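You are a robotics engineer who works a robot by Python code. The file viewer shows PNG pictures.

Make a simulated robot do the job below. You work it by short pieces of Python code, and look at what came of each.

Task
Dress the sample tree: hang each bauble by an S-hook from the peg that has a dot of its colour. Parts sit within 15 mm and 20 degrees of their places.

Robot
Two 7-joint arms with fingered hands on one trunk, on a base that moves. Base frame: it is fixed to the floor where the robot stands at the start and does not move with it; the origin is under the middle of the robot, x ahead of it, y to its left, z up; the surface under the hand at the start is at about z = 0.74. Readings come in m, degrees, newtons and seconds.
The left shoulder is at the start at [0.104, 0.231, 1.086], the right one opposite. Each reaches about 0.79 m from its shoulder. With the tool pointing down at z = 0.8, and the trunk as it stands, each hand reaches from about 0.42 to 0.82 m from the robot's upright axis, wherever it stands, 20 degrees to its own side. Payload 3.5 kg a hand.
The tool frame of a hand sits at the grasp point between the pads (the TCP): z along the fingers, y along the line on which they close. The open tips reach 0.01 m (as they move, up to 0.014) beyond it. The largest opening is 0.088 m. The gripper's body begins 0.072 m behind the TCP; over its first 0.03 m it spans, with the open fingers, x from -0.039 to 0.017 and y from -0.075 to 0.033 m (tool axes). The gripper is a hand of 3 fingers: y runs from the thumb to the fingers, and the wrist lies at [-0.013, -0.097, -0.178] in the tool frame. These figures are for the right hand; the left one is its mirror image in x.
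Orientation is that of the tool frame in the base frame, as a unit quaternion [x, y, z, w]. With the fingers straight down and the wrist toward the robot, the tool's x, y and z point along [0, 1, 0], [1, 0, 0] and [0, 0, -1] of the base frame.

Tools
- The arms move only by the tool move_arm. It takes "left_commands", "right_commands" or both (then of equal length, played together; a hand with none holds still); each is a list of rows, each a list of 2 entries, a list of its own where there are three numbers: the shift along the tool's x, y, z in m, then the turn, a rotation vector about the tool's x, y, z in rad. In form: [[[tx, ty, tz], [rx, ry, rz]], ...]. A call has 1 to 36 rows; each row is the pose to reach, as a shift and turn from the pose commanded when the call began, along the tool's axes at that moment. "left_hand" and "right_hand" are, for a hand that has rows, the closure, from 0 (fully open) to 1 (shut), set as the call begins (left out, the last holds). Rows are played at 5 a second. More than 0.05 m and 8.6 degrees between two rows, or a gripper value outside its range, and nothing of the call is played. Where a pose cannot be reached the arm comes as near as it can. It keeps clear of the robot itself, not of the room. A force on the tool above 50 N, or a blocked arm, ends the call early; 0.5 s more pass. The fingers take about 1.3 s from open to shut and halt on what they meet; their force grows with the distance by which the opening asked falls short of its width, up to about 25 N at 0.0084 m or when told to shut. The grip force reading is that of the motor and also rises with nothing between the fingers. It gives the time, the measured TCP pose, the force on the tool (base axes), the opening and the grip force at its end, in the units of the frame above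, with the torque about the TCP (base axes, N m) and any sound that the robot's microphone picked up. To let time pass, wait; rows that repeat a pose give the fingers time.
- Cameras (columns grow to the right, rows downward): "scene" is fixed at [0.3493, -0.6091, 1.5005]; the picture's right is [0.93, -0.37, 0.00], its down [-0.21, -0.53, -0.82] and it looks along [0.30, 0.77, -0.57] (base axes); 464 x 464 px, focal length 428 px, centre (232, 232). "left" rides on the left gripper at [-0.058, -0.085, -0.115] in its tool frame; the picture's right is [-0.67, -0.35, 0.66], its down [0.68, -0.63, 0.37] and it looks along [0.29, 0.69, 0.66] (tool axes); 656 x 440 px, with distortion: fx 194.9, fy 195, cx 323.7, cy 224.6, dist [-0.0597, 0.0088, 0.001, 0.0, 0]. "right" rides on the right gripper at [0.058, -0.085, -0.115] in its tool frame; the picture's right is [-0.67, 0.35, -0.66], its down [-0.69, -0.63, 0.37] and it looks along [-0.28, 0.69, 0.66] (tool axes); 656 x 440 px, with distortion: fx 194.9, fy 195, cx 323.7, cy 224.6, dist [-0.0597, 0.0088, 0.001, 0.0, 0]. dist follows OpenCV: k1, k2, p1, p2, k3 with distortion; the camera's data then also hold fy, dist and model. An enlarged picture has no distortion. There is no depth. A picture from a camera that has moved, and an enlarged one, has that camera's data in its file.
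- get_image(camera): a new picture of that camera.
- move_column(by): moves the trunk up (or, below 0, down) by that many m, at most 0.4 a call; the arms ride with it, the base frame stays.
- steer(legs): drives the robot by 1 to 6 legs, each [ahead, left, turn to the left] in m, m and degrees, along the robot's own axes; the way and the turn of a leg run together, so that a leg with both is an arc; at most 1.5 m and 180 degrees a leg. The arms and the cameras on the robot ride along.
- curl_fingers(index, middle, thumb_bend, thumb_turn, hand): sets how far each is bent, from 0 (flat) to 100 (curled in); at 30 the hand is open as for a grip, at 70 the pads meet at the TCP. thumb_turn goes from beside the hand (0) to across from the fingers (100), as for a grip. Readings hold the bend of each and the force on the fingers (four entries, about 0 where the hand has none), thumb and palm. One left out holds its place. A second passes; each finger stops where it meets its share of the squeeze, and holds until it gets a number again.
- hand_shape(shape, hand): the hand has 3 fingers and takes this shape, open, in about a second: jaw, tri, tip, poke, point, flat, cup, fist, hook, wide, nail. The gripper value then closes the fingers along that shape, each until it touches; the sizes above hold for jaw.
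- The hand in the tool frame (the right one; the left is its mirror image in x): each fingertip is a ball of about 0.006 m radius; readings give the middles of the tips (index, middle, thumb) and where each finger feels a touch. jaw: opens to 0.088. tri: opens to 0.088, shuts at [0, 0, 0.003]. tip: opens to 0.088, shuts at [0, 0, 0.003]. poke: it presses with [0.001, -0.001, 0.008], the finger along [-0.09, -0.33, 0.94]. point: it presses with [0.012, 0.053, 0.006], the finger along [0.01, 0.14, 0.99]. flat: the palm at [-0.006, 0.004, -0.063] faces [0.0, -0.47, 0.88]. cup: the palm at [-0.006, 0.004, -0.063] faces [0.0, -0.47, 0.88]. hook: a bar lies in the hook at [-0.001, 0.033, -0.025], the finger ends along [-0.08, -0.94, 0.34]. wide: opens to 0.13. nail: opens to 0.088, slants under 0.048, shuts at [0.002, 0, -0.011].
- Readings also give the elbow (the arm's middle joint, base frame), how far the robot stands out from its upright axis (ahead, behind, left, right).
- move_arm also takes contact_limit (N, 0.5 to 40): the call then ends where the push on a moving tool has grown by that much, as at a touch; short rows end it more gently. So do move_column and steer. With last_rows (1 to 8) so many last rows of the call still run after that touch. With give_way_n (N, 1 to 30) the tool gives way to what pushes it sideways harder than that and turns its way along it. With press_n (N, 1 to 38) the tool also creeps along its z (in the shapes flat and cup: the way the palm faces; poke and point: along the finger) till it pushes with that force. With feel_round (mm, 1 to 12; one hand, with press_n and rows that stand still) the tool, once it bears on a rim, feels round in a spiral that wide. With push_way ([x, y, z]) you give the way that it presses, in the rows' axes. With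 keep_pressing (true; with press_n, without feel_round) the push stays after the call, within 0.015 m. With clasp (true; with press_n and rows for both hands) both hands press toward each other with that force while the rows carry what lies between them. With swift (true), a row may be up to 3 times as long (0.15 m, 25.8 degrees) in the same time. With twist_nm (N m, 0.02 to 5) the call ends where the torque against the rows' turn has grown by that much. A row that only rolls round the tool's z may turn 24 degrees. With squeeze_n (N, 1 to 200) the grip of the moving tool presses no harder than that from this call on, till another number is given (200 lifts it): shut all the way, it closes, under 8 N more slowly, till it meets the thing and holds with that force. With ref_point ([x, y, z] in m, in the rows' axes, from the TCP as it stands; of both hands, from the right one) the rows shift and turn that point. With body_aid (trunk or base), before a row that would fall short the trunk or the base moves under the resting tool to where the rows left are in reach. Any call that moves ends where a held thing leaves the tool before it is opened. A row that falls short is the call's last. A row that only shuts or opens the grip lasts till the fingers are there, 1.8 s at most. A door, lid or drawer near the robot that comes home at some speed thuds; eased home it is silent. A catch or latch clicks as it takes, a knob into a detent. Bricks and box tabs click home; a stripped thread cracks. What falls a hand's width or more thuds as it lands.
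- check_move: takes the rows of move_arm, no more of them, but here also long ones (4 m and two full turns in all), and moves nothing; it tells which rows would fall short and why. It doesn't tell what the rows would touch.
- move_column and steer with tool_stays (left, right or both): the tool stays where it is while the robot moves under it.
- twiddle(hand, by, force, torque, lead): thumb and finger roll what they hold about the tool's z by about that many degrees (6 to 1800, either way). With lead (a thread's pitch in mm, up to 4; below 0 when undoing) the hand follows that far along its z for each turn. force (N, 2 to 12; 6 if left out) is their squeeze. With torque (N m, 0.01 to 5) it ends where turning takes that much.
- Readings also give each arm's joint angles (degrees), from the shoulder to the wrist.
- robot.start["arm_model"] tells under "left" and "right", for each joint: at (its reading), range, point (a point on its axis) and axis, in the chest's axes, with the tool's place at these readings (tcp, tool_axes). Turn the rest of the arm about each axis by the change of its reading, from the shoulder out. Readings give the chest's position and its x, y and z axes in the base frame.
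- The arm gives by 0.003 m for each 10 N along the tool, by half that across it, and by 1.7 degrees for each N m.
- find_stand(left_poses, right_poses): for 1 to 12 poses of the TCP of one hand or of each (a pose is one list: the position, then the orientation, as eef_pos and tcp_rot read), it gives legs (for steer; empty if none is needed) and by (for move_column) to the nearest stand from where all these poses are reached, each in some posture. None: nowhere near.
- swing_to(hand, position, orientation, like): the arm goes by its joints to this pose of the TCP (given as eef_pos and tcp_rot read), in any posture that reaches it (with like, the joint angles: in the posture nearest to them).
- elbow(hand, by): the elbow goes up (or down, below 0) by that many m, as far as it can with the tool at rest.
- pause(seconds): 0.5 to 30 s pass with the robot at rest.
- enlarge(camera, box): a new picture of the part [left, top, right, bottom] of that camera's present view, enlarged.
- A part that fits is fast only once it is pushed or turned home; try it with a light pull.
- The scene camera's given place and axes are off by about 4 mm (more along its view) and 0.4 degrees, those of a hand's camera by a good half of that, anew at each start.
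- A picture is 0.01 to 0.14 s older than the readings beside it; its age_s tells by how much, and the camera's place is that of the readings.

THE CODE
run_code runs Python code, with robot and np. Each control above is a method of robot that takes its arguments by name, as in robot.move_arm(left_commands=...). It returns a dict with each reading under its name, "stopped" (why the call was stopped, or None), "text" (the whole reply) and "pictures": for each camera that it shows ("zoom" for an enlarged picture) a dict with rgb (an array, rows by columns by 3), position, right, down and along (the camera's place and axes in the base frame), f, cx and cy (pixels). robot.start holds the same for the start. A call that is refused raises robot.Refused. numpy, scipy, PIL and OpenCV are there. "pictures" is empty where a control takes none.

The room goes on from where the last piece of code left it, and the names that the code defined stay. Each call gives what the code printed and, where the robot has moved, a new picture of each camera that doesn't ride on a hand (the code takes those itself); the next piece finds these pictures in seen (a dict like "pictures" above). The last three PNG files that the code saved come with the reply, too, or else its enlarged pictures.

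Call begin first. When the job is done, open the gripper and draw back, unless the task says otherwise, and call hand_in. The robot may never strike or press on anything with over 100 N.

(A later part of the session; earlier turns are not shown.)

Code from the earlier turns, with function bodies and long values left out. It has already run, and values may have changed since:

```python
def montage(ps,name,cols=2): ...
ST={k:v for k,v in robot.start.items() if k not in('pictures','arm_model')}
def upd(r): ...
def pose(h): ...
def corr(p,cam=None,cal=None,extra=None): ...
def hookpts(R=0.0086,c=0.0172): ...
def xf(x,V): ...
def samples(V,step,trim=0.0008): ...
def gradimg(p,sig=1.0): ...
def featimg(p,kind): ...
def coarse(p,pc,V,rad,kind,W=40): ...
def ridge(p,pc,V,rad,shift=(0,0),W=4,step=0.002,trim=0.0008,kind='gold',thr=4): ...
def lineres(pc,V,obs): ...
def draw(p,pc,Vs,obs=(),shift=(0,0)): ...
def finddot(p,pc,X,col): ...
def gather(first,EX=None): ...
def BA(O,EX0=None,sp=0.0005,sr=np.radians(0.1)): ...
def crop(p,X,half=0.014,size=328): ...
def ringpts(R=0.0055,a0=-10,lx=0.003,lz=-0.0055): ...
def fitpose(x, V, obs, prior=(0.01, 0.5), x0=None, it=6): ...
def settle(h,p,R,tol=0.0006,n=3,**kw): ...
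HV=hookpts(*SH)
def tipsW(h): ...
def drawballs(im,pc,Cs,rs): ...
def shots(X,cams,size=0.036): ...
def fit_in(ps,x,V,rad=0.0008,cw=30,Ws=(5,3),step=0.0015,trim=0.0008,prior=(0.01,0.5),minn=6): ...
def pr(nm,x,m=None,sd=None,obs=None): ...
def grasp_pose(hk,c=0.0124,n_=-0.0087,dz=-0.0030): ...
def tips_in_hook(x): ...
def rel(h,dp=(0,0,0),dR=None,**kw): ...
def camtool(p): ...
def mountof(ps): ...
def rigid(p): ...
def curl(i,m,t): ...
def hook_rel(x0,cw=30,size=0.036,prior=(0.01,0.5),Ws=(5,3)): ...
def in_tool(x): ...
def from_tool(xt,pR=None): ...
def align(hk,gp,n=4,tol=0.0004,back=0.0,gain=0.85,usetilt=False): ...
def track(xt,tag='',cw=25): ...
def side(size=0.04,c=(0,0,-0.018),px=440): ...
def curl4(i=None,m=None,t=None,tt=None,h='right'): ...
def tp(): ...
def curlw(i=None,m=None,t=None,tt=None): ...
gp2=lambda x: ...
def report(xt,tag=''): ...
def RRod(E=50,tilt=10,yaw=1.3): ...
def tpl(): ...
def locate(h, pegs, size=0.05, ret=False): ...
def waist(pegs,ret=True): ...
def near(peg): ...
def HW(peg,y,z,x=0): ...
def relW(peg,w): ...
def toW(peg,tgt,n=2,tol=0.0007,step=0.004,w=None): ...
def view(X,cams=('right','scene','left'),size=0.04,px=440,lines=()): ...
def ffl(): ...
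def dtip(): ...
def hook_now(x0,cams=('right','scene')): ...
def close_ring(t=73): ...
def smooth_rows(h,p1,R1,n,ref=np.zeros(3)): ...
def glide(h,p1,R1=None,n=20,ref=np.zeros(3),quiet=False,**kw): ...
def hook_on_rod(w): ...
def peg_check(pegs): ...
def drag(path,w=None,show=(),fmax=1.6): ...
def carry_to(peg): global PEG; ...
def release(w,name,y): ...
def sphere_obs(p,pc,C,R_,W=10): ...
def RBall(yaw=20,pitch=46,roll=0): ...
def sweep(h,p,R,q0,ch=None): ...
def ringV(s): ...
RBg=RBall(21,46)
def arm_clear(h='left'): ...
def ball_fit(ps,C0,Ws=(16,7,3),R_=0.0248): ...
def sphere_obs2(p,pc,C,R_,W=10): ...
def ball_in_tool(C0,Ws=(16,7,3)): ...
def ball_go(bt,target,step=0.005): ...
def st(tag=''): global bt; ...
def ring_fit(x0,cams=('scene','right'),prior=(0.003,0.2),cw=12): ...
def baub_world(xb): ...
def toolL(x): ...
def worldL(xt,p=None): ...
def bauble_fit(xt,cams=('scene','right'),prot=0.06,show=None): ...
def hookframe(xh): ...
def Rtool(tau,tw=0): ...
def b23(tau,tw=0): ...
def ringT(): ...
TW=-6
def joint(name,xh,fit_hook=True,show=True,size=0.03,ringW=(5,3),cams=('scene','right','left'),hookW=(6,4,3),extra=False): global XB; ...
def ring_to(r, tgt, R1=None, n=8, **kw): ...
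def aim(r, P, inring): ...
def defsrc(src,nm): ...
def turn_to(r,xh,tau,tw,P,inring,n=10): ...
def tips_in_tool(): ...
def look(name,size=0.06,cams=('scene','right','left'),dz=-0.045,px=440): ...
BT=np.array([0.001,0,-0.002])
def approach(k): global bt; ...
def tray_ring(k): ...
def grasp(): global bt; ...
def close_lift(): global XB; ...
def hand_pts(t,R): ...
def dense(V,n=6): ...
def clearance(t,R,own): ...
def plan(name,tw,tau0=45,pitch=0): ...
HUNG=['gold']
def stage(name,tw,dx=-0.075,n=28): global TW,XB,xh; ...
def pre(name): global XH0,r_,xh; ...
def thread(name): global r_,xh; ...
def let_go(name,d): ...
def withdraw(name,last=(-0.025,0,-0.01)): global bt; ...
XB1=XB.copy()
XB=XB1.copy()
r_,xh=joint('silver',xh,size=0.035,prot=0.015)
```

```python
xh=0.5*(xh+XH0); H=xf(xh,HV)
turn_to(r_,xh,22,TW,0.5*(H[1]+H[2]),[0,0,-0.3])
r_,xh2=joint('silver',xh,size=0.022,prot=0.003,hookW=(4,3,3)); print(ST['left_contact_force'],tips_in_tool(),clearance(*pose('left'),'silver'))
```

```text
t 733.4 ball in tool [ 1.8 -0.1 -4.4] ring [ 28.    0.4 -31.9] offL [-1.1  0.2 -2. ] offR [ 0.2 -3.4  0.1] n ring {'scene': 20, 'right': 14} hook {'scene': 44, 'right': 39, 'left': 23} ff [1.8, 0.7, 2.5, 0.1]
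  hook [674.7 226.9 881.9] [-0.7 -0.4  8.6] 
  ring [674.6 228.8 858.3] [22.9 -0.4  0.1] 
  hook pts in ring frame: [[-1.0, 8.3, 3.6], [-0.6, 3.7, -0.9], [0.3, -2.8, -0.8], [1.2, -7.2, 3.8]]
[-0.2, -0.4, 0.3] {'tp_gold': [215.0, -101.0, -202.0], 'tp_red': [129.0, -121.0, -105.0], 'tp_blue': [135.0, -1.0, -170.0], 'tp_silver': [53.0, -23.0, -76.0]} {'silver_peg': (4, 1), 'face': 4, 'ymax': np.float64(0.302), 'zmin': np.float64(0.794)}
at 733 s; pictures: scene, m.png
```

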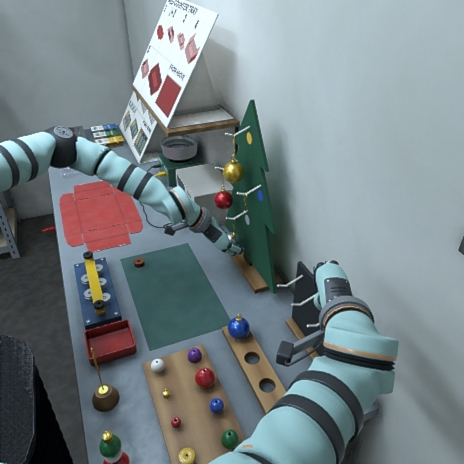

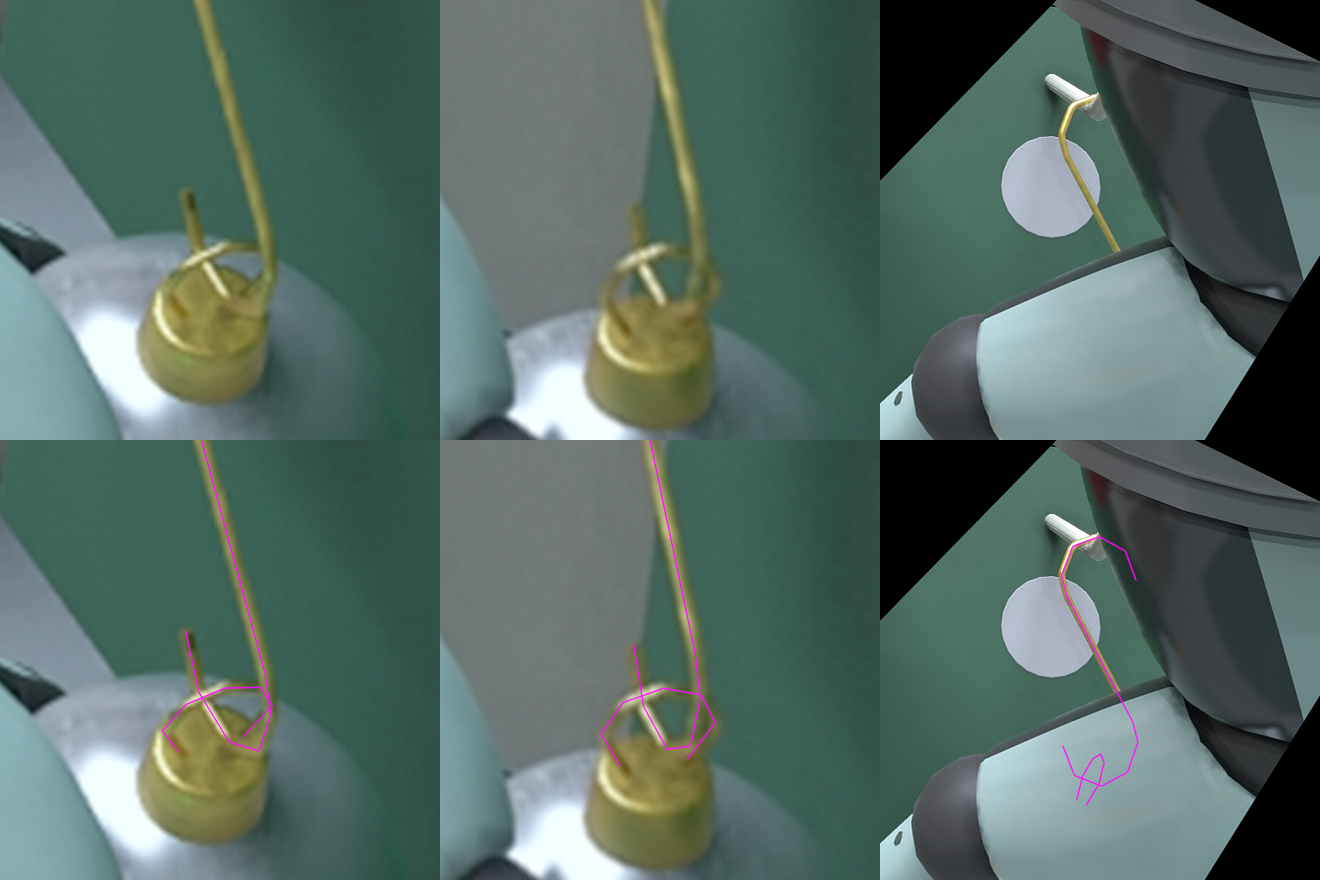

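```python
turn_to(r_,xh,0,-3.5,H[2],[0.4,0,1.2])
r_,xh2=joint('silver',xh,size=0.022,prot=0.003,hookW=(3,3,3)); print(ST['left_contact_force'],tips_in_tool(),clearance(*pose('left'),'silver'))
```

```text
t 736.1 ball in tool [ 1.7 -0.1 -4.8] ring [ 28.    0.3 -32.2] offL [-0.2  0.2 -1.1] offR [ 0.5 -1.6 -0.4] n ring {'scene': 26, 'right': 13} hook {'scene': 44, 'right': 40, 'left': 14} ff [1.7, 0.7, 2.3, 0.0]
  hook [674.7 226.8 882. ] [-0.6 -0.5  9. ] 
  ring [673.  225.  856.2] [ 0.6  0.  -2.2] 
  hook pts in ring frame: [[0.1, 10.2, 8.6], [0.6, 7.6, 2.6], [1.8, 1.6, 0.3], [3.0, -4.2, 2.9]]
[0.7, -0.2, -0.5] {'tp_gold': [207.0, -7.0, -241.0], 'tp_red': [143.0, -72.0, -146.0], 'tp_blue': [115.0, 59.0, -173.0], 'tp_silver': [54.0, -7.0, -83.0]} {'silver_peg': (6, 1), 'face': 8, 'ymax': np.float64(0.321), 'zmin': np.float64(0.792)}
at 736 s; pictures: scene, m.png
```

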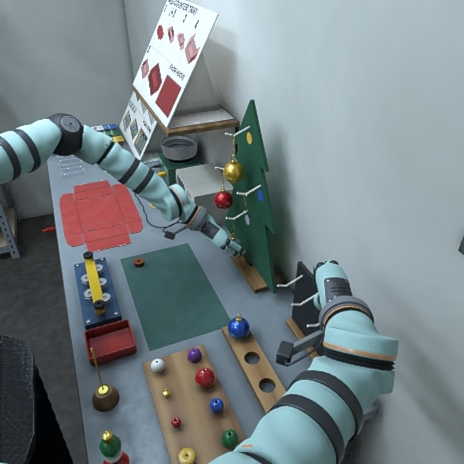

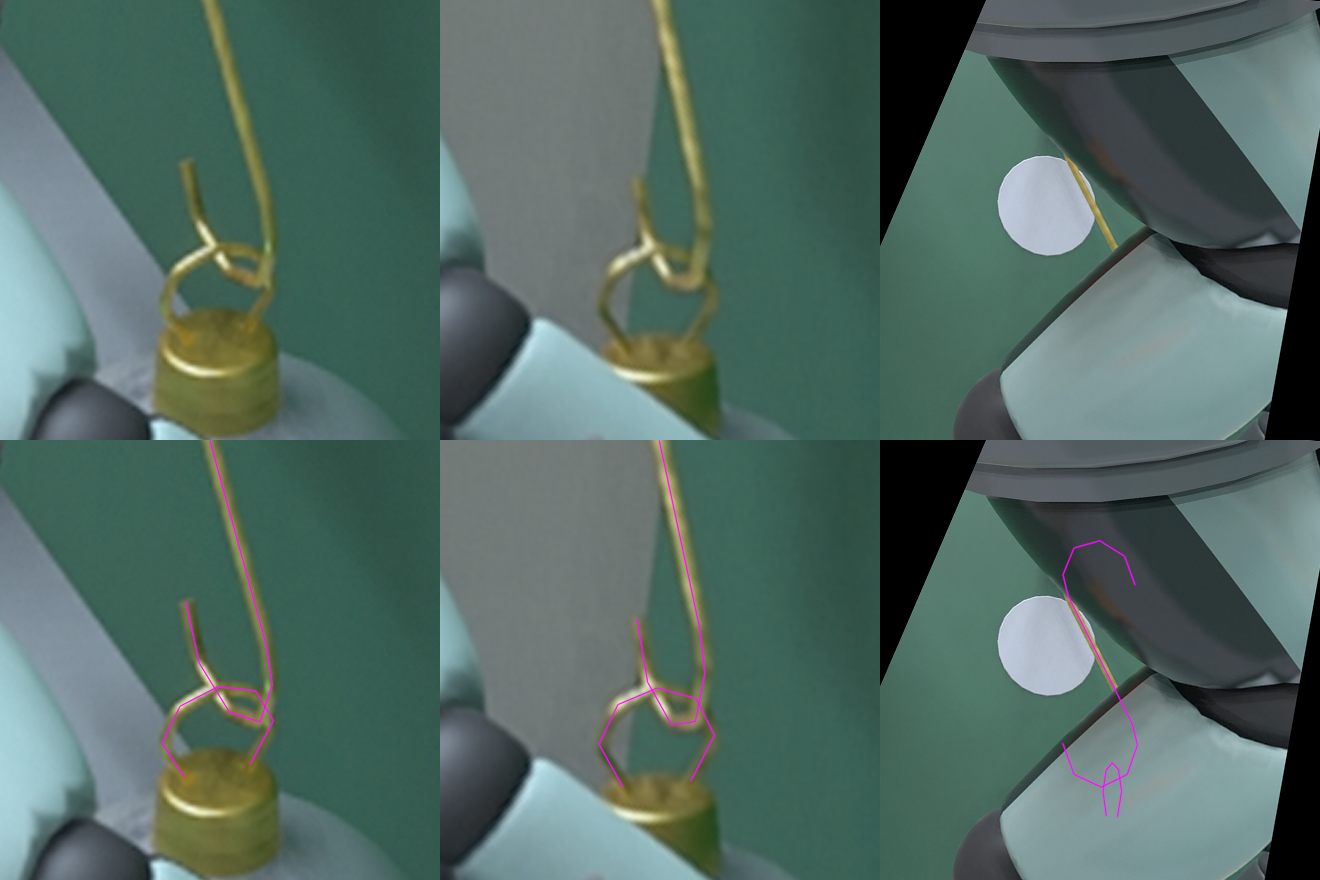

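```python
let_go('silver',[0.0013,0.0014,-0.0025])
```

```text
[1.8, 0.8, 2.3, 0.0] [-0.1, 0.6, 0.6]
0.47 0.0457 [0.2, 0.1, 0.2, 0.0] [-0.2, -0.6, 0.8] 739.3
0.42 0.0504 [0.1, 0.0, 0.0, 0.1] [-0.5, 0.1, -0.4] 740.7
at 741 s; pictures: scene, m.png
```

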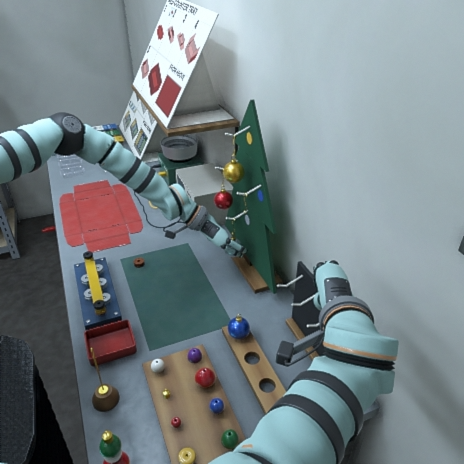

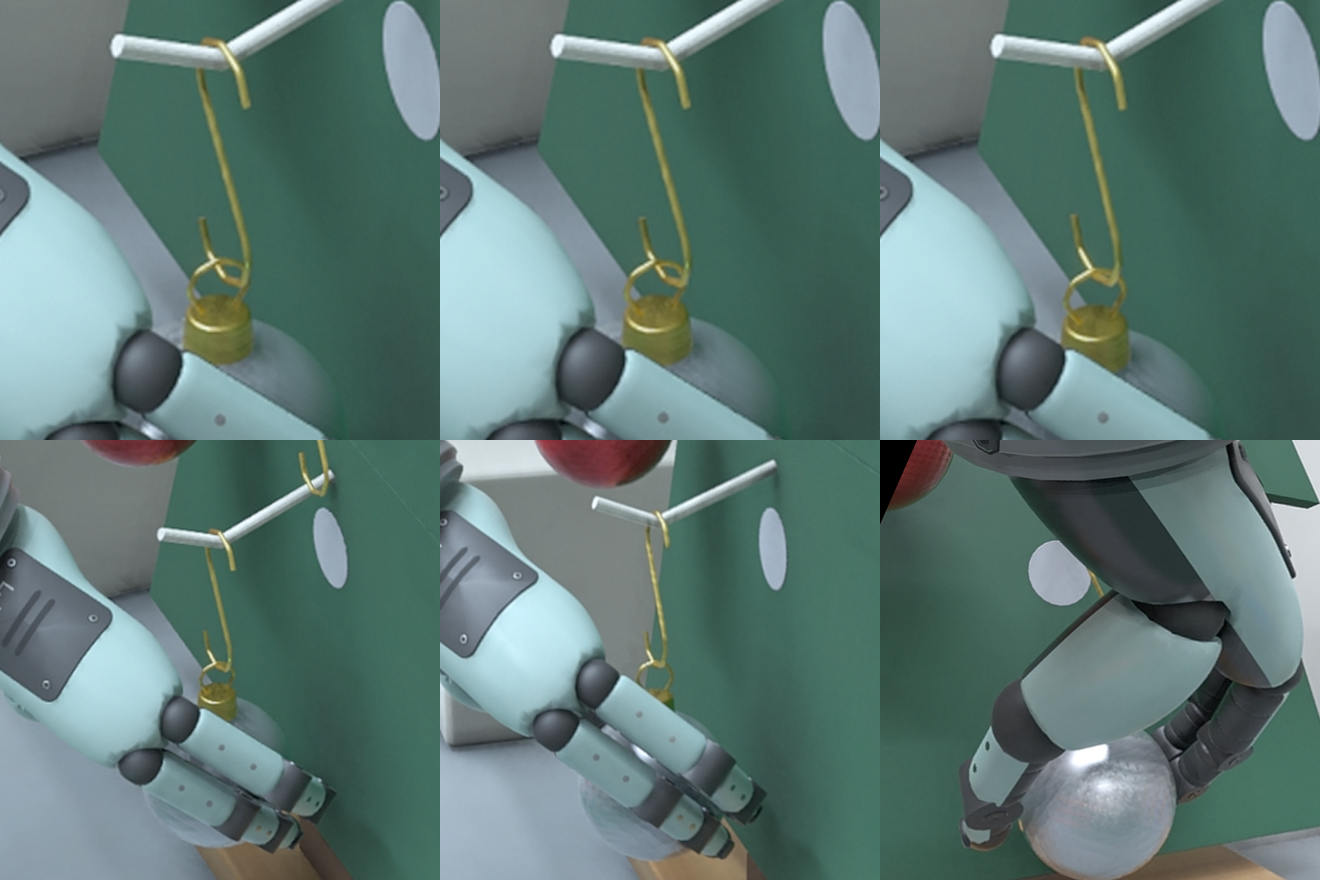

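```python
withdraw('silver')
```

```text
open t 742.3 ball [-0.9  0.3 -4.6] 0.05 56 ff [0.0, 0.1, 0.0, 0.0] op 0.0586 grip 0.1 bend [43.0, 43.0, 44.0] F [0.0, 0.7, 0.6]
{'silver_peg': (16, 1), 'face': 26, 'ymax': np.float64(0.32), 'zmin': np.float64(0.815)} {'face': 74, 'ymax': np.float64(0.313), 'zmin': np.float64(0.83)}
[0.1, 0.0, 0.0, 0.1] [-0.2, -0.2, 0.5]
[0.0, 0.0, 0.1, 0.0] [-0.1, -0.6, 0.6]
at 748 s; pictures: scene, m.png
```

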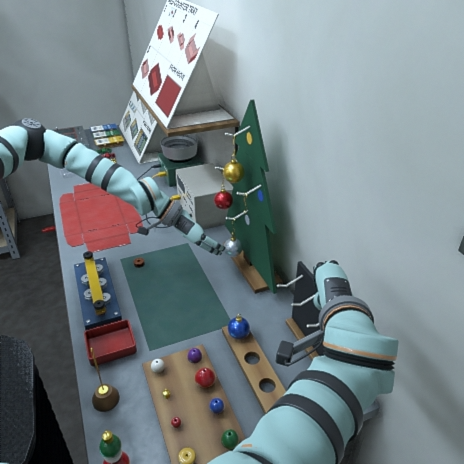

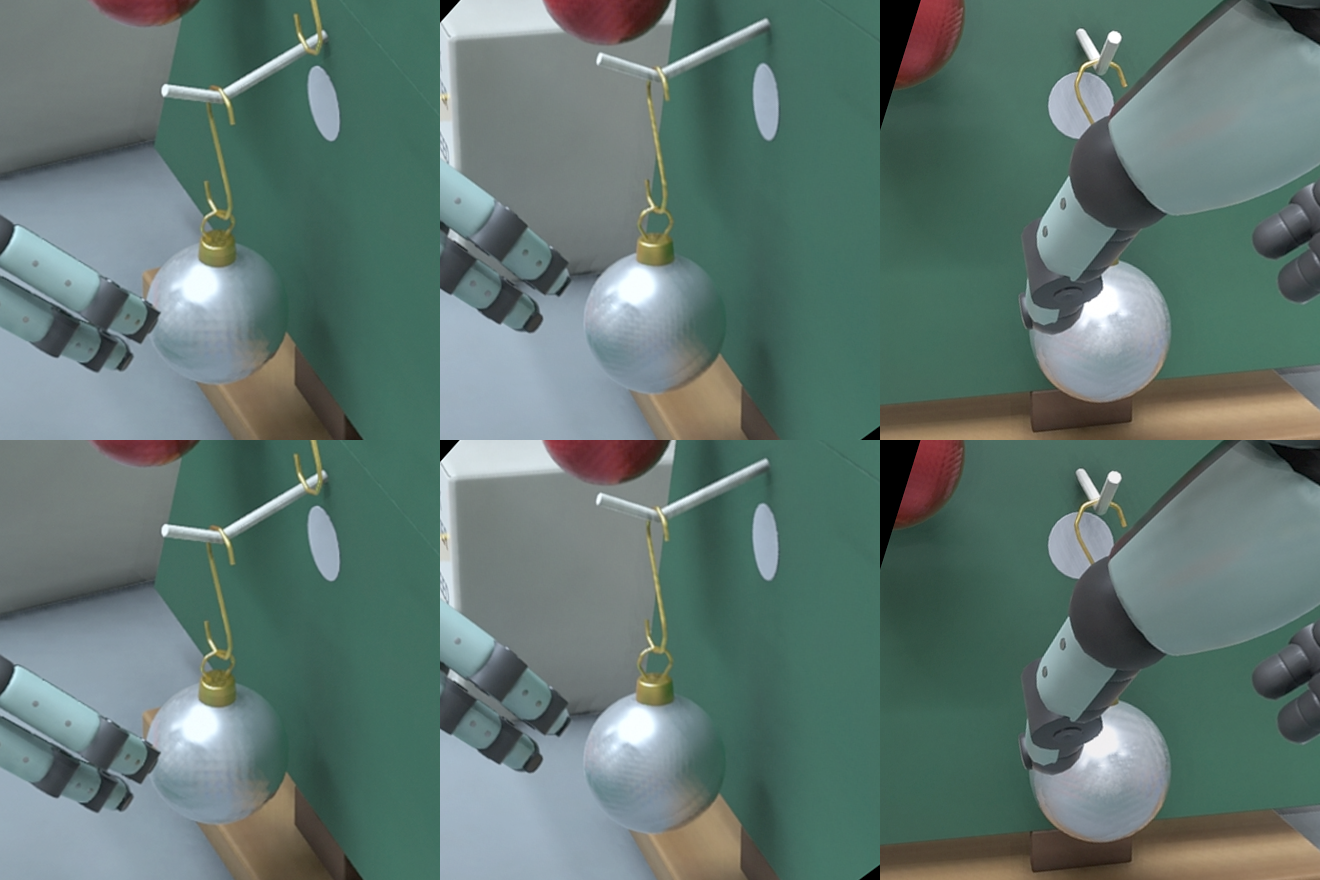

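```python
t,R=pose('left')
glide('left',t+[-0.05,-0.03,0.05],R,n=8,quiet=True)
upd(robot.move_arm(left_commands=[[[0,0,0],[0,0,0]]]*2,left_hand=0.34))
C=approach('b_blue')
glide('left',C-0.05*RBg[:,2],RBg,n=12,ref=BT); print(arm_clear())
bt,m,n,p,x=ball_in_tool(C); print(bt*1e3,m,n)
grasp()
t,R=pose('left'); print('by map',(R.T@(C-t)*1e3).round(1))
ims,S=view(C,size=0.06,cams=('scene','left')); montage(ims,'m.png',2)
```

```text
left pos [0.5585 0.0221 0.8949] z [ 0.652  0.252 -0.715] y [ 0.358 -0.934 -0.003] F [0.5, -0.5, 0.2] open 0.0586 grip 0.1 q [65.4, 55.1, -63.0, 117.6, 43.8, -65.4, 22.5] stopped None t 755.9
   elbow [0.3047, 0.3393, 1.0461]
{'stick': np.float64(0.216), 'toy': np.float64(0.333)}
left pos [ 0.5637 -0.0148  0.8085] z [ 0.648  0.245 -0.722] y [ 0.357 -0.934  0.004] F [-0.2, -0.2, 0.2] open 0.0586 grip 0.1 q [58.3, 43.0, -66.2, 105.4, 29.0, -59.9, 22.5] stopped None t 758.6
   elbow [0.3054, 0.2989, 0.9854]
{'stick': np.float64(0.161), 'toy': np.float64(0.289)}
[ 2.5234 -0.5196 47.6909] 0.08489171339710888 58
ball in tool [-0.   0.5 22.7] 0.08 47 ff [0.0, 0.0, 0.0, 0.0] F [0.0, 1.0, 0.6]
ball in tool [ 0.7 -0.8  4.2] 0.07 40 ff [0.0, 0.0, 0.1, 0.1] F [0.8, 0.6, 0.1]
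ball in tool [ 1.1  0.5 -1.3] 0.08 41 ff [0.0, 0.1, 0.0, 0.1] F [-0.1, -0.3, 0.4]
{'stick': np.float64(0.189), 'toy': np.float64(0.314)}
by map [ 1.   1.7 -2.5]
at 762 s; pictures: scene, m.png
```

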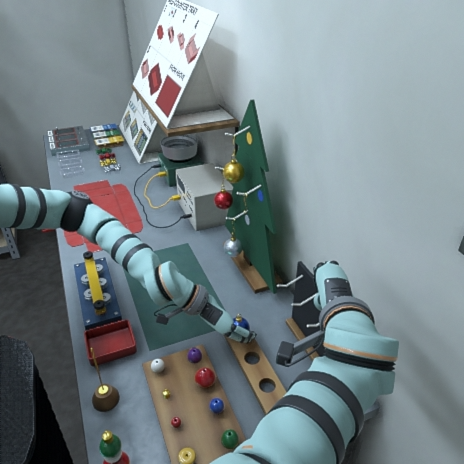

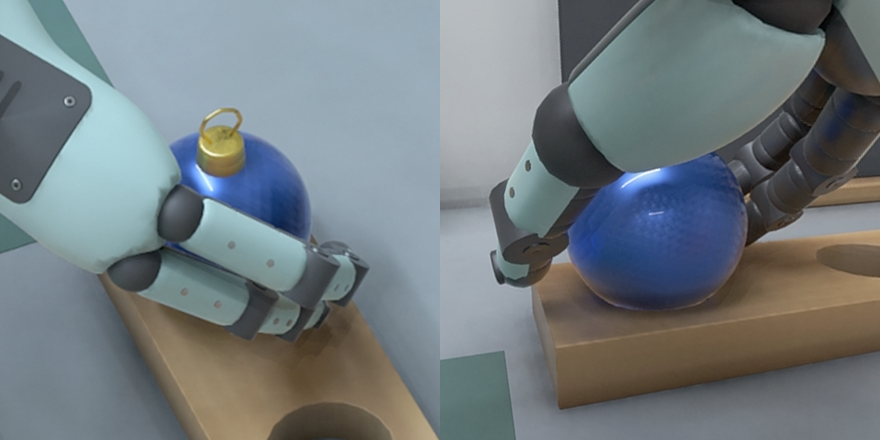

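```python
bt=ball_go(bt,np.array([0.001,0,-0.0023]),step=0.002)
sh=close_lift()
ims,S=view(worldL(XB)[:3],cams=('scene','left'),size=0.06); montage(ims+sh,'m.png',3)
```

```text
ball in tool [ 1.  -0.4 -2.7] 0.05 35 ff [0.0, 0.0, 0.0, 0.0] F [1.0, -0.3, 0.6]
0.43 t 764.2 ball [ 0.8 -0.5 -2.9] 0.08 33 ff [0.0, 0.0, 0.0, 0.0] op 0.0502 grip 0.1 bend [47.0, 47.0, 47.0] F [0.0, 0.2, 0.8]
0.52 t 766.2 ball [ 0.9 -0.7 -2.8] 0.07 32 ff [1.7, 0.8, 2.4, 0.0] op 0.045 grip 3.6 bend [49.0, 49.0, 51.0] F [-0.5, 0.2, 0.0]
lift t 767.1 ball [ 1.  -0.4 -2.4] 0.05 43 ff [1.7, 0.8, 2.6, 0.0] op 0.045 grip 3.1 bend [49.0, 49.0, 51.0] F [0.1, -0.6, 0.2]
ball in tool [ 1.  -0.4 -2.5] ring in tool [ 27.   -0.3 -30.2] turn [ 0.1 -0.5 -1.6] off [-0.6  0.8 -1.1] {'scene': 28} ff [1.7, 0.8, 2.6, 0.0]
at 767 s; pictures: scene, m.png
```

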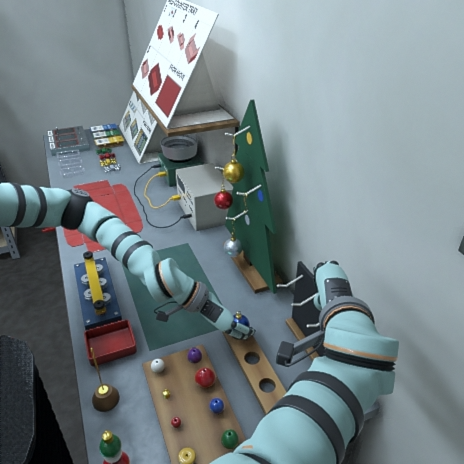

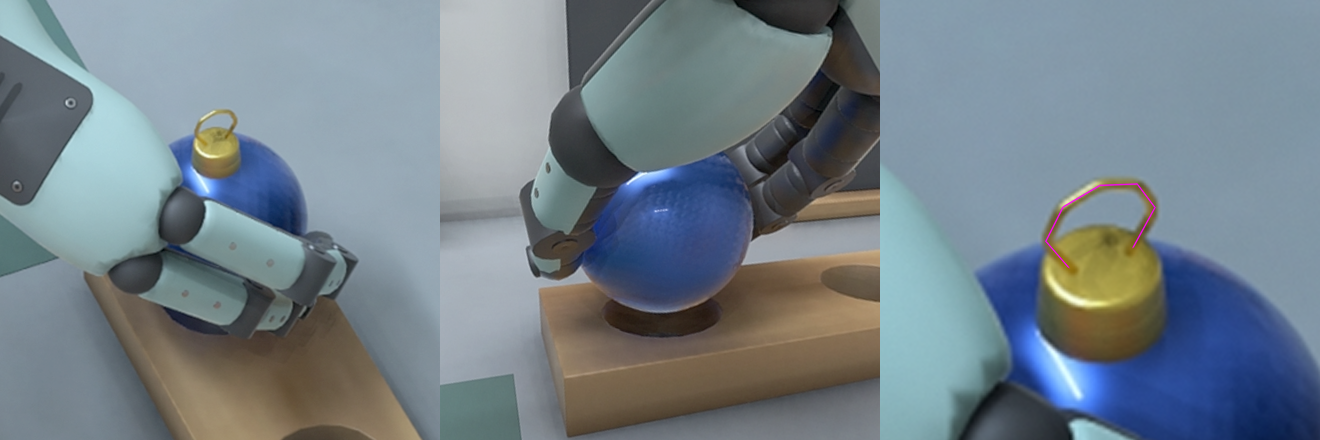

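```python
rel('left',[-0.005,0,0.11],step=0.015,hold=0,quiet=True); st('up')
print(HUNG); plan('blue',-4)
XB1=XB.copy()
stage('blue',-4,dx=-0.085,n=24)
XB=np.r_[XB[:3],XB1[3:]]
rel('left',[0.05,0,0],step=0.012,hold=1,quiet=True)
r_,xh=joint('blue',xh,size=0.035,prot=0.015); print(tips_in_tool(),clearance(*pose('left'),'blue'))
```

```text
up t 769.2 ball [ 1.1 -0.7 -2.8] 0.06 43 ff [1.8, 0.8, 2.4, 0.1] op 0.045 grip 2.9 bend [49.0, 49.0, 51.0] F [0.1, 0.4, 0.0]
['gold', 'red', 'silver']
blue stage [0.639 0.199 0.946] {'silver_peg': (23, 10), 'face': 44, 'ymax': np.float64(0.237), 'zmin': np.float64(0.9)}
blue pre [0.679 0.199 0.946] {'silver_peg': (22, 10), 'silver_hook': (23, 10), 'blue_peg': (6, 1), 'gold_ball': (19, 6), 'face': 4, 'ymax': np.float64(0.237), 'zmin': np.float64(0.9)}
blue in [0.679 0.191 0.938] {'silver_peg': (22, 10), 'silver_hook': (21, 10), 'blue_peg': (12, 1), 'face': 4, 'ymax': np.float64(0.23), 'zmin': np.float64(0.892)}
blue half [0.678 0.176 0.927] {'silver_peg': (24, 8), 'blue_peg': (7, 1), 'face': 5, 'ymax': np.float64(0.24), 'zmin': np.float64(0.9)}
blue up [0.677 0.157 0.92 ] {'silver_peg': (18, 7), 'silver_hook': (23, 8), 'blue_peg': (6, 1), 'face': 6, 'ymax': np.float64(0.255), 'zmin': np.float64(0.898)}
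blue out 0.03 {'blue_peg': (18, 1), 'face': 26, 'ymax': np.float64(0.248), 'zmin': np.float64(0.919)}
blue out 0.06 {'face': 46, 'ymax': np.float64(0.242), 'zmin': np.float64(0.941)}
left pos [0.5932 0.1975 0.9457] z [ 0.697  0.638 -0.329] y [ 0.314 -0.683 -0.66 ] F [-0.1, 0.4, 0.4] open 0.0454 grip 2.9 q [79.3, 71.1, -74.7, 114.8, 59.7, -79.1, -9.0] stopped None t 774.3
   elbow [0.2853, 0.3791, 1.1375]
{'stick': np.float64(0.308), 'toy': np.float64(0.435)}
ball in tool [ 0.8 -0.7 -3. ] ring in tool [ 26.2  -1.2 -31.3] turn [-0.1  2.4 -4.8] off [ 0.3  0.5 -1. ] {'scene': 20} ff [1.8, 0.9, 2.5, 0.1]
t 775.7 ball in tool [ 1.  -0.6 -2.9] ring [ 26.8  -0.8 -30.8] offL [ 1.5 -0.3 -1.7] offR [-0.6  0.3  0.2] n ring {'scene': 15, 'right': 9} hook {'scene': 44, 'right': 43, 'left': 27} ff [1.9, 0.8, 2.5, 0.1]
  hook [675.6 158.2 989.5] [-1.3  0.2  3. ] 
  ring [639.4 168.3 972.8] [45.  -2.8 -4.2] 
  hook pts in ring frame: [[35.7, -0.1, -1.5], [35.9, -6.1, -3.9], [36.7, -12.1, -1.3], [37.5, -14.4, 4.7]]
{'tp_gold': [124.0, -139.0, -34.0], 'tp_red': [23.0, -111.0, 46.0], 'tp_blue': [73.0, -17.0, -39.0], 'tp_silver': [-24.0, 6.0, 39.0]} {'silver_peg': (22, 10), 'face': 40, 'ymax': np.float64(0.236), 'zmin': np.float64(0.9)}
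at 776 s; pictures: scene, m.png
```

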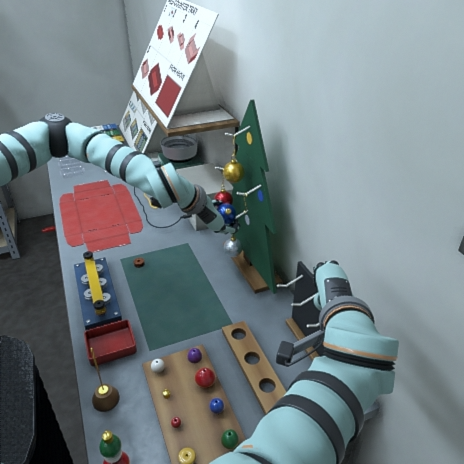

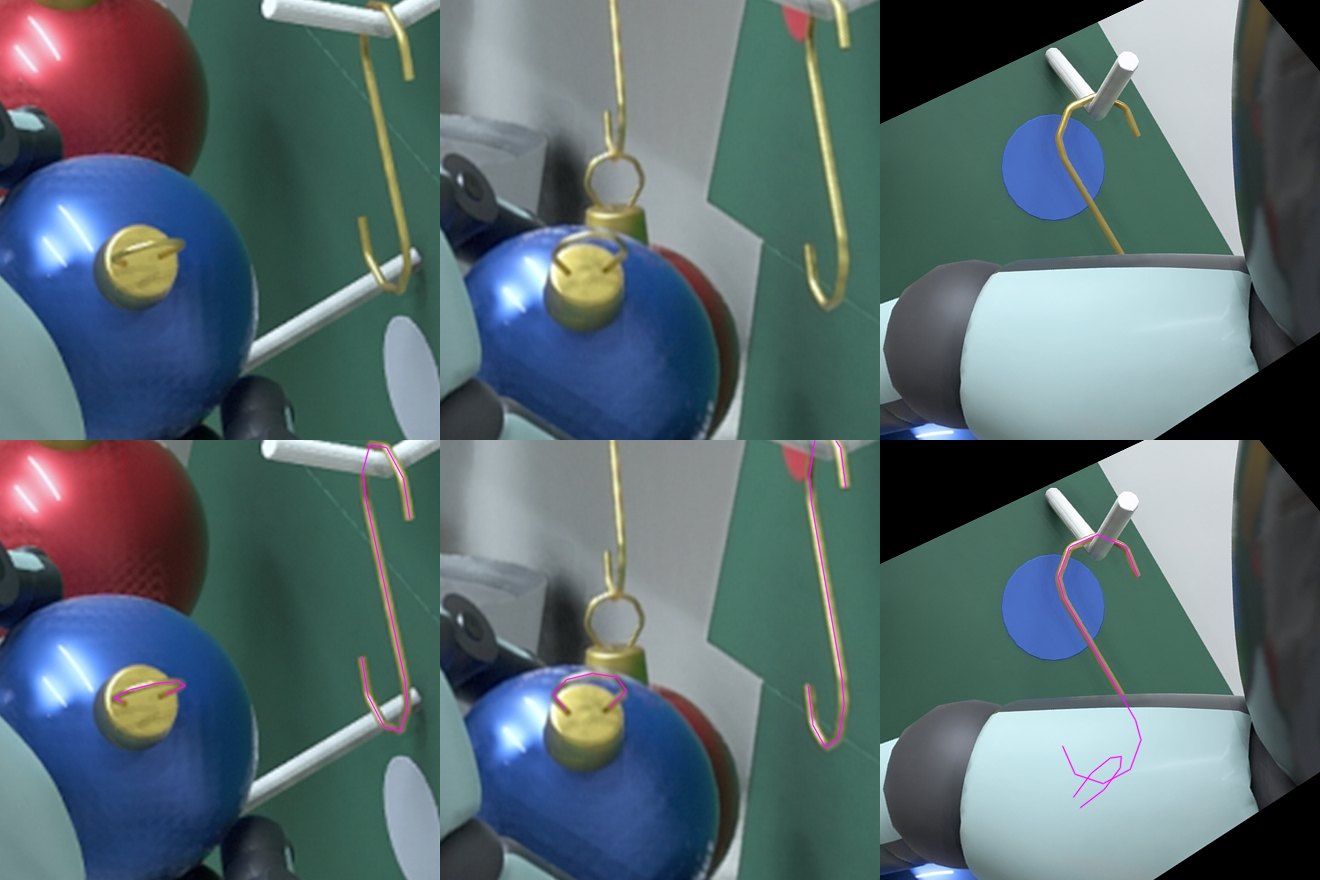

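```python
pre('blue'); print(clearance(*pose('left'),'blue'))
```

```text
t 777.1 ball in tool [ 1.  -0.5 -2.9] ring [ 26.9  -0.7 -30.6] offL [-1.5  0.7 -1.2] offR [-0.6  0.   0.4] n ring {'scene': 16, 'right': 15} hook {'scene': 44, 'right': 41, 'left': 23} ff [1.8, 0.8, 2.4, 0.1]
  hook [675.6 158.3 989.5] [-1.2  0.1  2.8] 
  ring [662.6 172.8 976. ] [44.9 -2.6 -3.9] 
  hook pts in ring frame: [[13.0, -6.5, 1.0], [13.2, -12.5, -1.4], [13.9, -18.4, 1.2], [14.7, -20.8, 7.2]]
t 778.6 ball in tool [ 0.8 -0.4 -2.8] ring [ 26.7  -0.7 -30.6] offL [-1.8 -0.3 -1.5] offR [-0.6  0.2  0.3] n ring {'scene': 15, 'right': 21} hook {'scene': 44, 'right': 40, 'left': 21} ff [1.8, 0.8, 2.3, 0.0]
  hook [675.6 158.3 989.5] [-1.4  0.2  2.7] 
  ring [676.2 168.9 975.4] [44.9 -2.7 -3.9] 
  hook pts in ring frame: [[-0.9, -4.0, -0.3], [-0.7, -10.1, -2.6], [0.0, -16.0, -0.0], [0.8, -18.4, 6.0]]
[0.2, 0.8, 0.0] {'tp_gold': [96.0, -149.0, -61.0], 'tp_red': [-5.0, -122.0, 19.0], 'tp_blue': [45.0, -28.0, -66.0], 'tp_silver': [-52.0, -4.0, 12.0]}
{'silver_peg': (24, 10), 'blue_peg': (2, 1), 'gold_ball': (16, 6), 'face': 0, 'ymax': np.float64(0.236), 'zmin': np.float64(0.903)}
at 779 s; pictures: scene, m.png
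```

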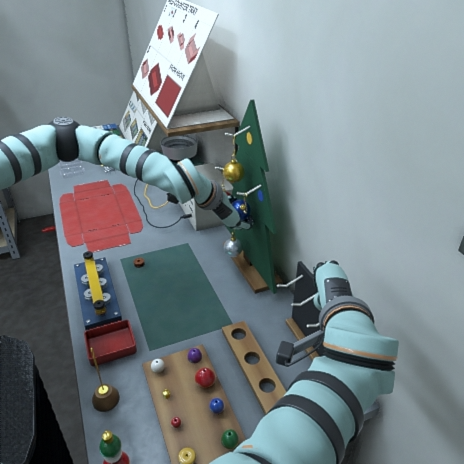

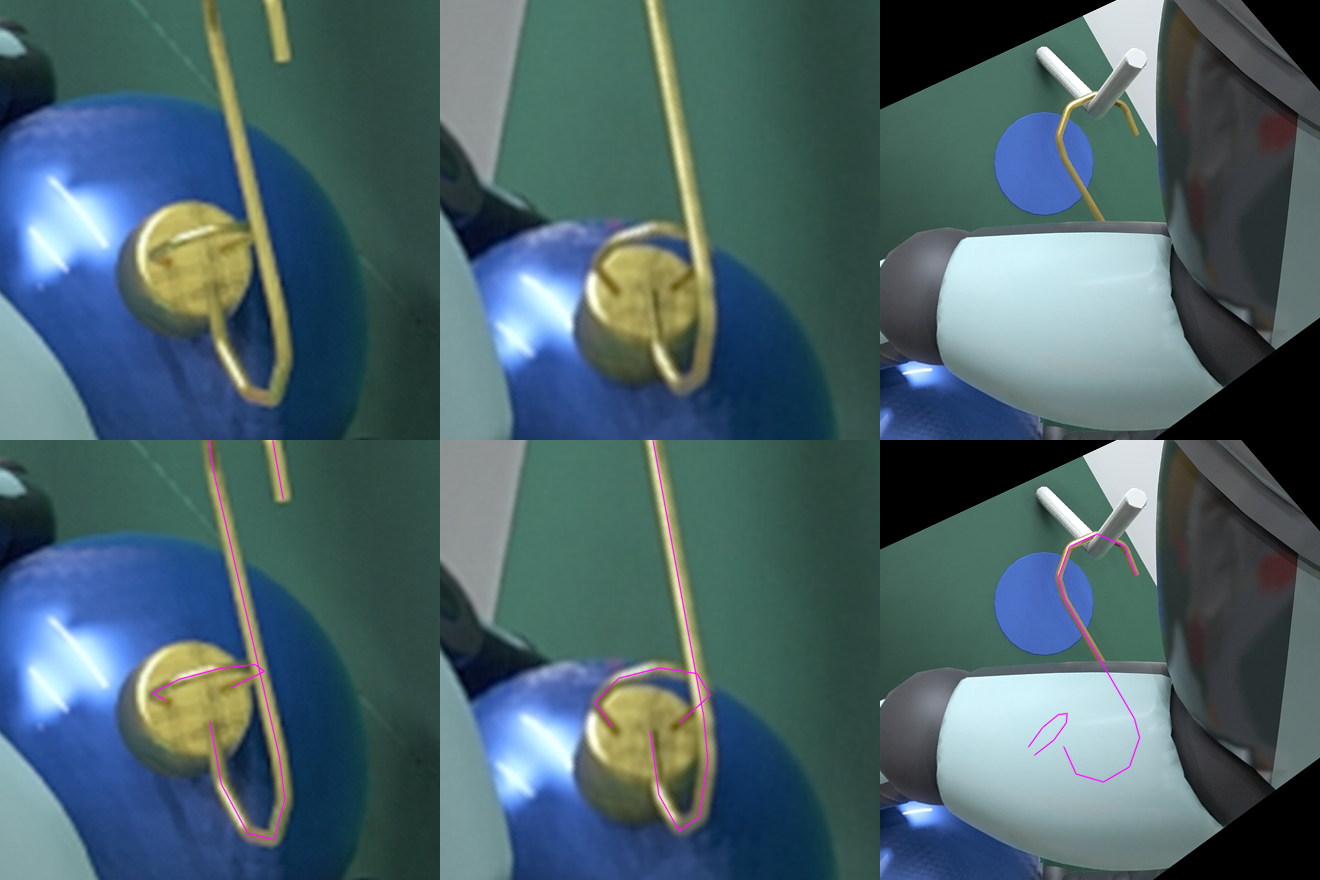

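```python
thread('blue')
```

```text
[-1.0282 -5.9252 -8.3256]
t 780.6 ball in tool [ 0.9 -0.5 -2.9] ring [ 26.7  -0.8 -30.8] offL [ 0.1  1.  -2.1] offR [-0.6  0.2  0.2] n ring {'scene': 14, 'right': 13} hook {'scene': 43, 'right': 42, 'left': 28} ff [1.8, 0.9, 2.4, 0.0]
  hook [675.6 158.2 989.5] [-1.6  0.3  2.8] 
  ring [674.3 162.1 967.5] [44.9 -2.8 -3.9] 
  hook pts in ring frame: [[0.5, 6.3, 0.5], [0.7, 0.2, -1.9], [1.4, -5.7, 0.7], [2.2, -8.0, 6.8]]
[0.5, 0.0, 0.7]
 t 780.6 ball [ 0.8 -0.4 -2.8] 0.07 36 ff [1.8, 0.9, 2.4, 0.0] op 0.0454 grip 3.2 bend [49.0, 49.0, 53.0] F [0.5, 0.0, 0.7]
at 781 s; pictures: scene, m.png
```

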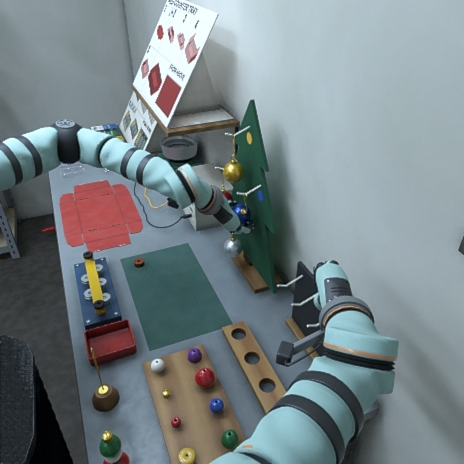

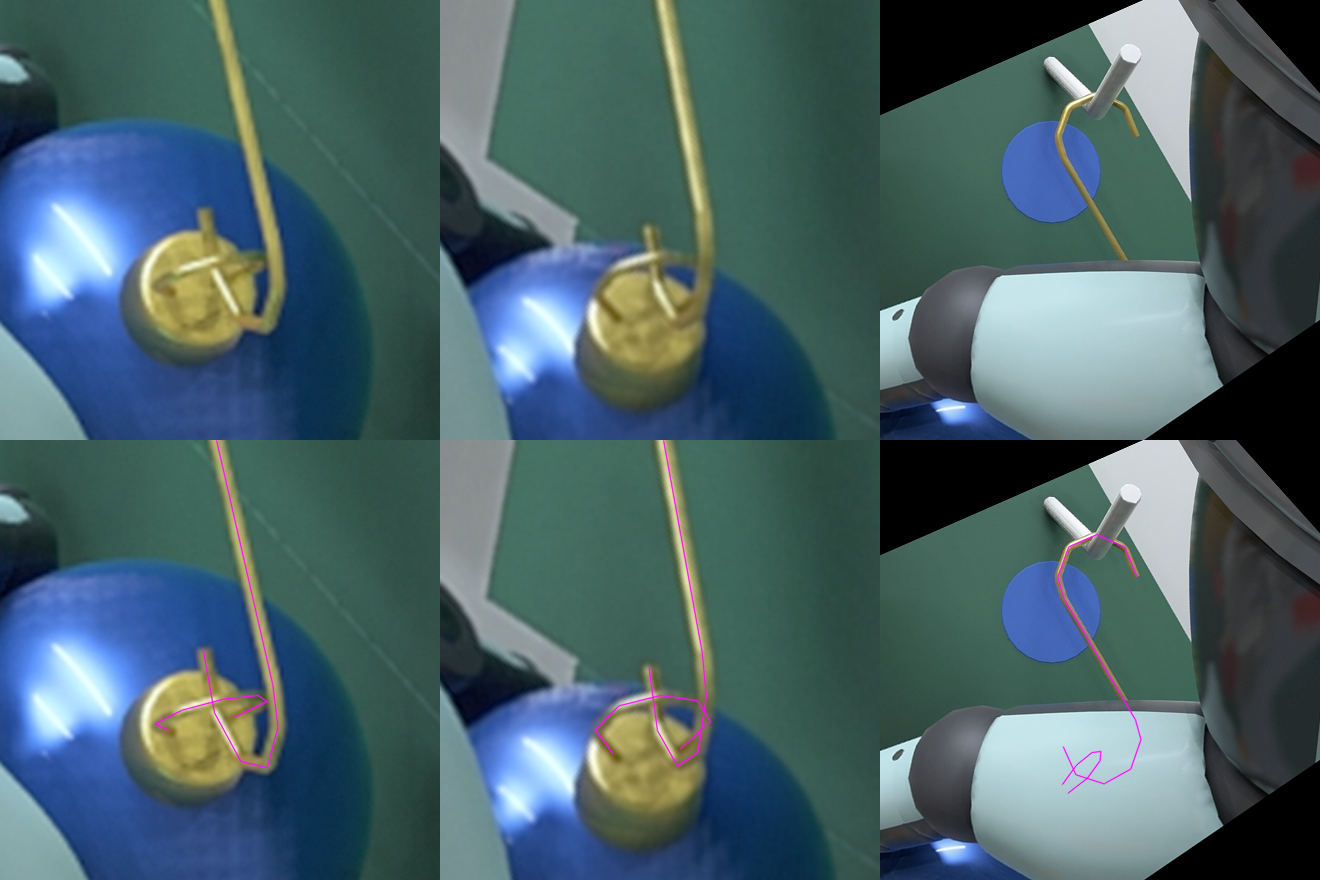

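```python
xh=0.5*(xh+XH0); H=xf(xh,HV)
turn_to(r_,xh,22,-5,0.5*(H[1]+H[2]),[0.3,0,-0.3])
r_,xh2=joint('blue',xh,size=0.022,prot=0.003,hookW=(4,3,3)); print(ST['left_contact_force'],tips_in_tool(),clearance(*pose('left'),'blue'))
```

```text
t 783.2 ball in tool [ 1.3 -0.1 -2.8] ring [ 27.1  -0.2 -30.7] offL [-1.   0.4 -0.9] offR [-1.1  0.6  0. ] n ring {'scene': 26, 'right': 21} hook {'scene': 44, 'right': 43, 'left': 23} ff [1.8, 0.6, 2.4, 0.1]
  hook [675.6 158.3 989.4] [-1.5  0.3  2.9] 
  ring [675.5 160.9 965. ] [22.2 -2.3 -5.1] 
  hook pts in ring frame: [[-0.7, 7.7, 4.6], [-0.5, 3.0, 0.1], [0.3, -3.4, 0.2], [1.2, -7.9, 4.8]]
[0.8, -0.8, -0.2] {'tp_gold': [131.0, -123.0, -111.0], 'tp_red': [41.0, -145.0, -17.0], 'tp_blue': [54.0, -22.0, -76.0], 'tp_silver': [-32.0, -46.0, 15.0]} {'blue_peg': (5, 1), 'face': 4, 'ymax': np.float64(0.244), 'zmin': np.float64(0.901)}
at 783 s; pictures: scene, m.png
```

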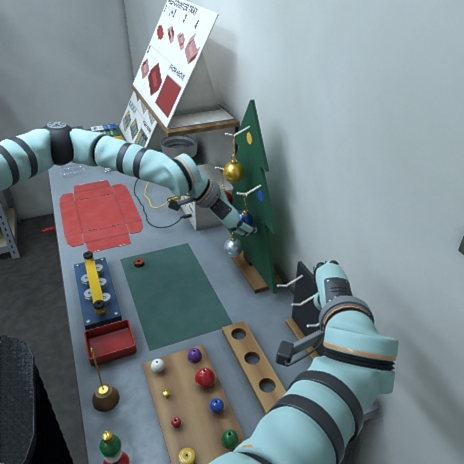

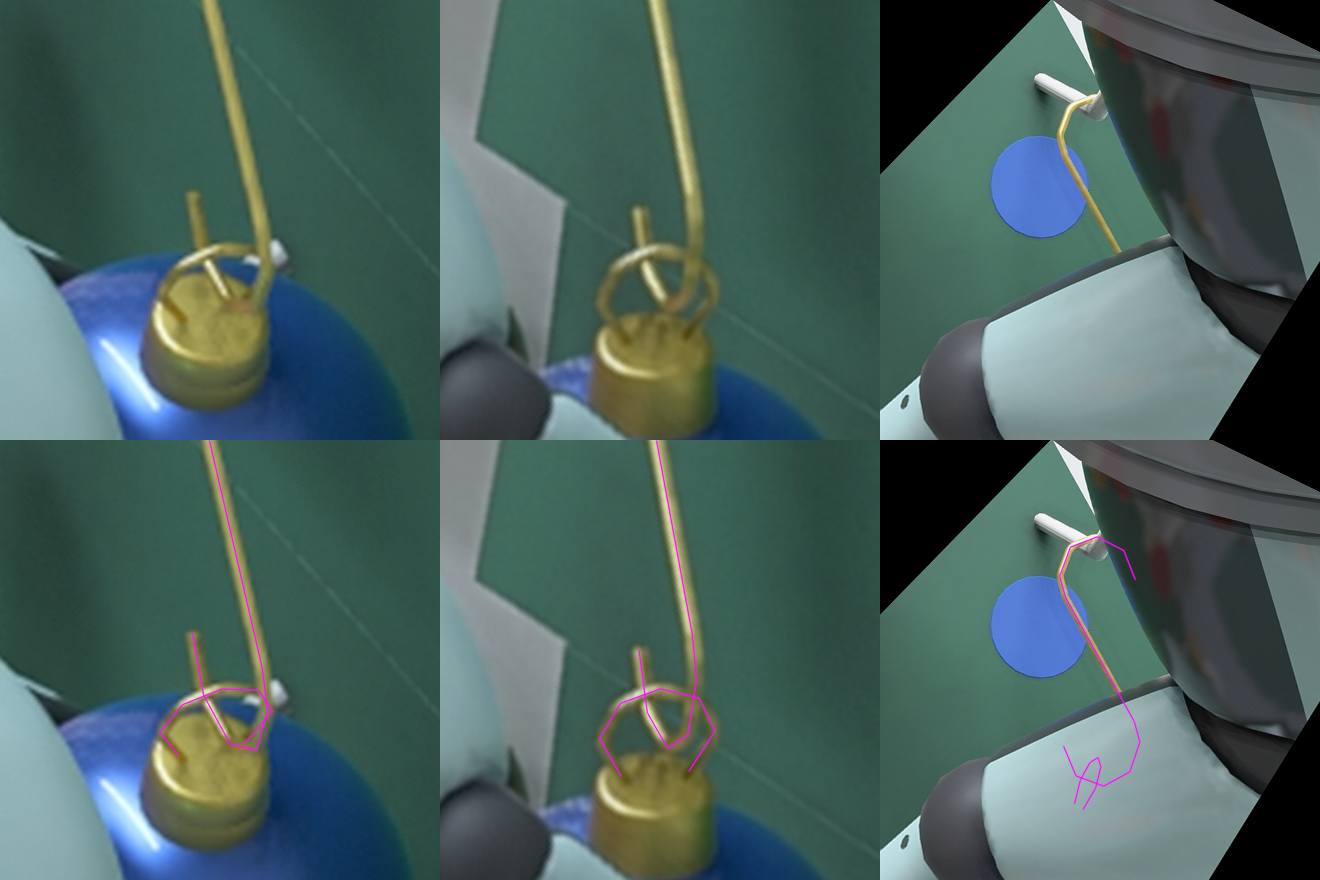

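```python
turn_to(r_,xh,0,-6,H[2],[0.0,0,1.2])
r_,xh2=joint('blue',xh,size=0.022,prot=0.003,hookW=(3,3,3)); print(ST['left_contact_force'],tips_in_tool(),clearance(*pose('left'),'blue'))
```

```text
t 786.2 ball in tool [ 1.1 -0.8 -4.3] ring [ 27.    0.2 -32.1] offL [-0.1 -0.6 -0.3] offR [-1.   0.7 -0. ] n ring {'scene': 21, 'right': 18} hook {'scene': 41, 'right': 44, 'left': 14} ff [1.7, 1.1, 2.6, 0.0]
  hook [675.7 158.6 989.3] [-1.2  0.1  3.1] 
  ring [674.8 156.1 964. ] [ 1.7 -0.4 -5.6] 
  hook pts in ring frame: [[-0.5, 10.9, 7.7], [-0.2, 8.2, 1.9], [0.7, 2.1, -0.3], [1.7, -3.7, 2.5]]
[0.1, 1.2, 0.0] {'tp_gold': [143.0, -73.0, -153.0], 'tp_red': [76.0, -139.0, -60.0], 'tp_blue': [53.0, -6.0, -83.0], 'tp_silver': [-10.0, -72.0, 5.0]} {'silver_peg': (18, 7), 'silver_hook': (23, 8), 'blue_peg': (4, 1), 'face': 7, 'ymax': np.float64(0.259), 'zmin': np.float64(0.9)}
at 786 s; pictures: scene, m.png
```

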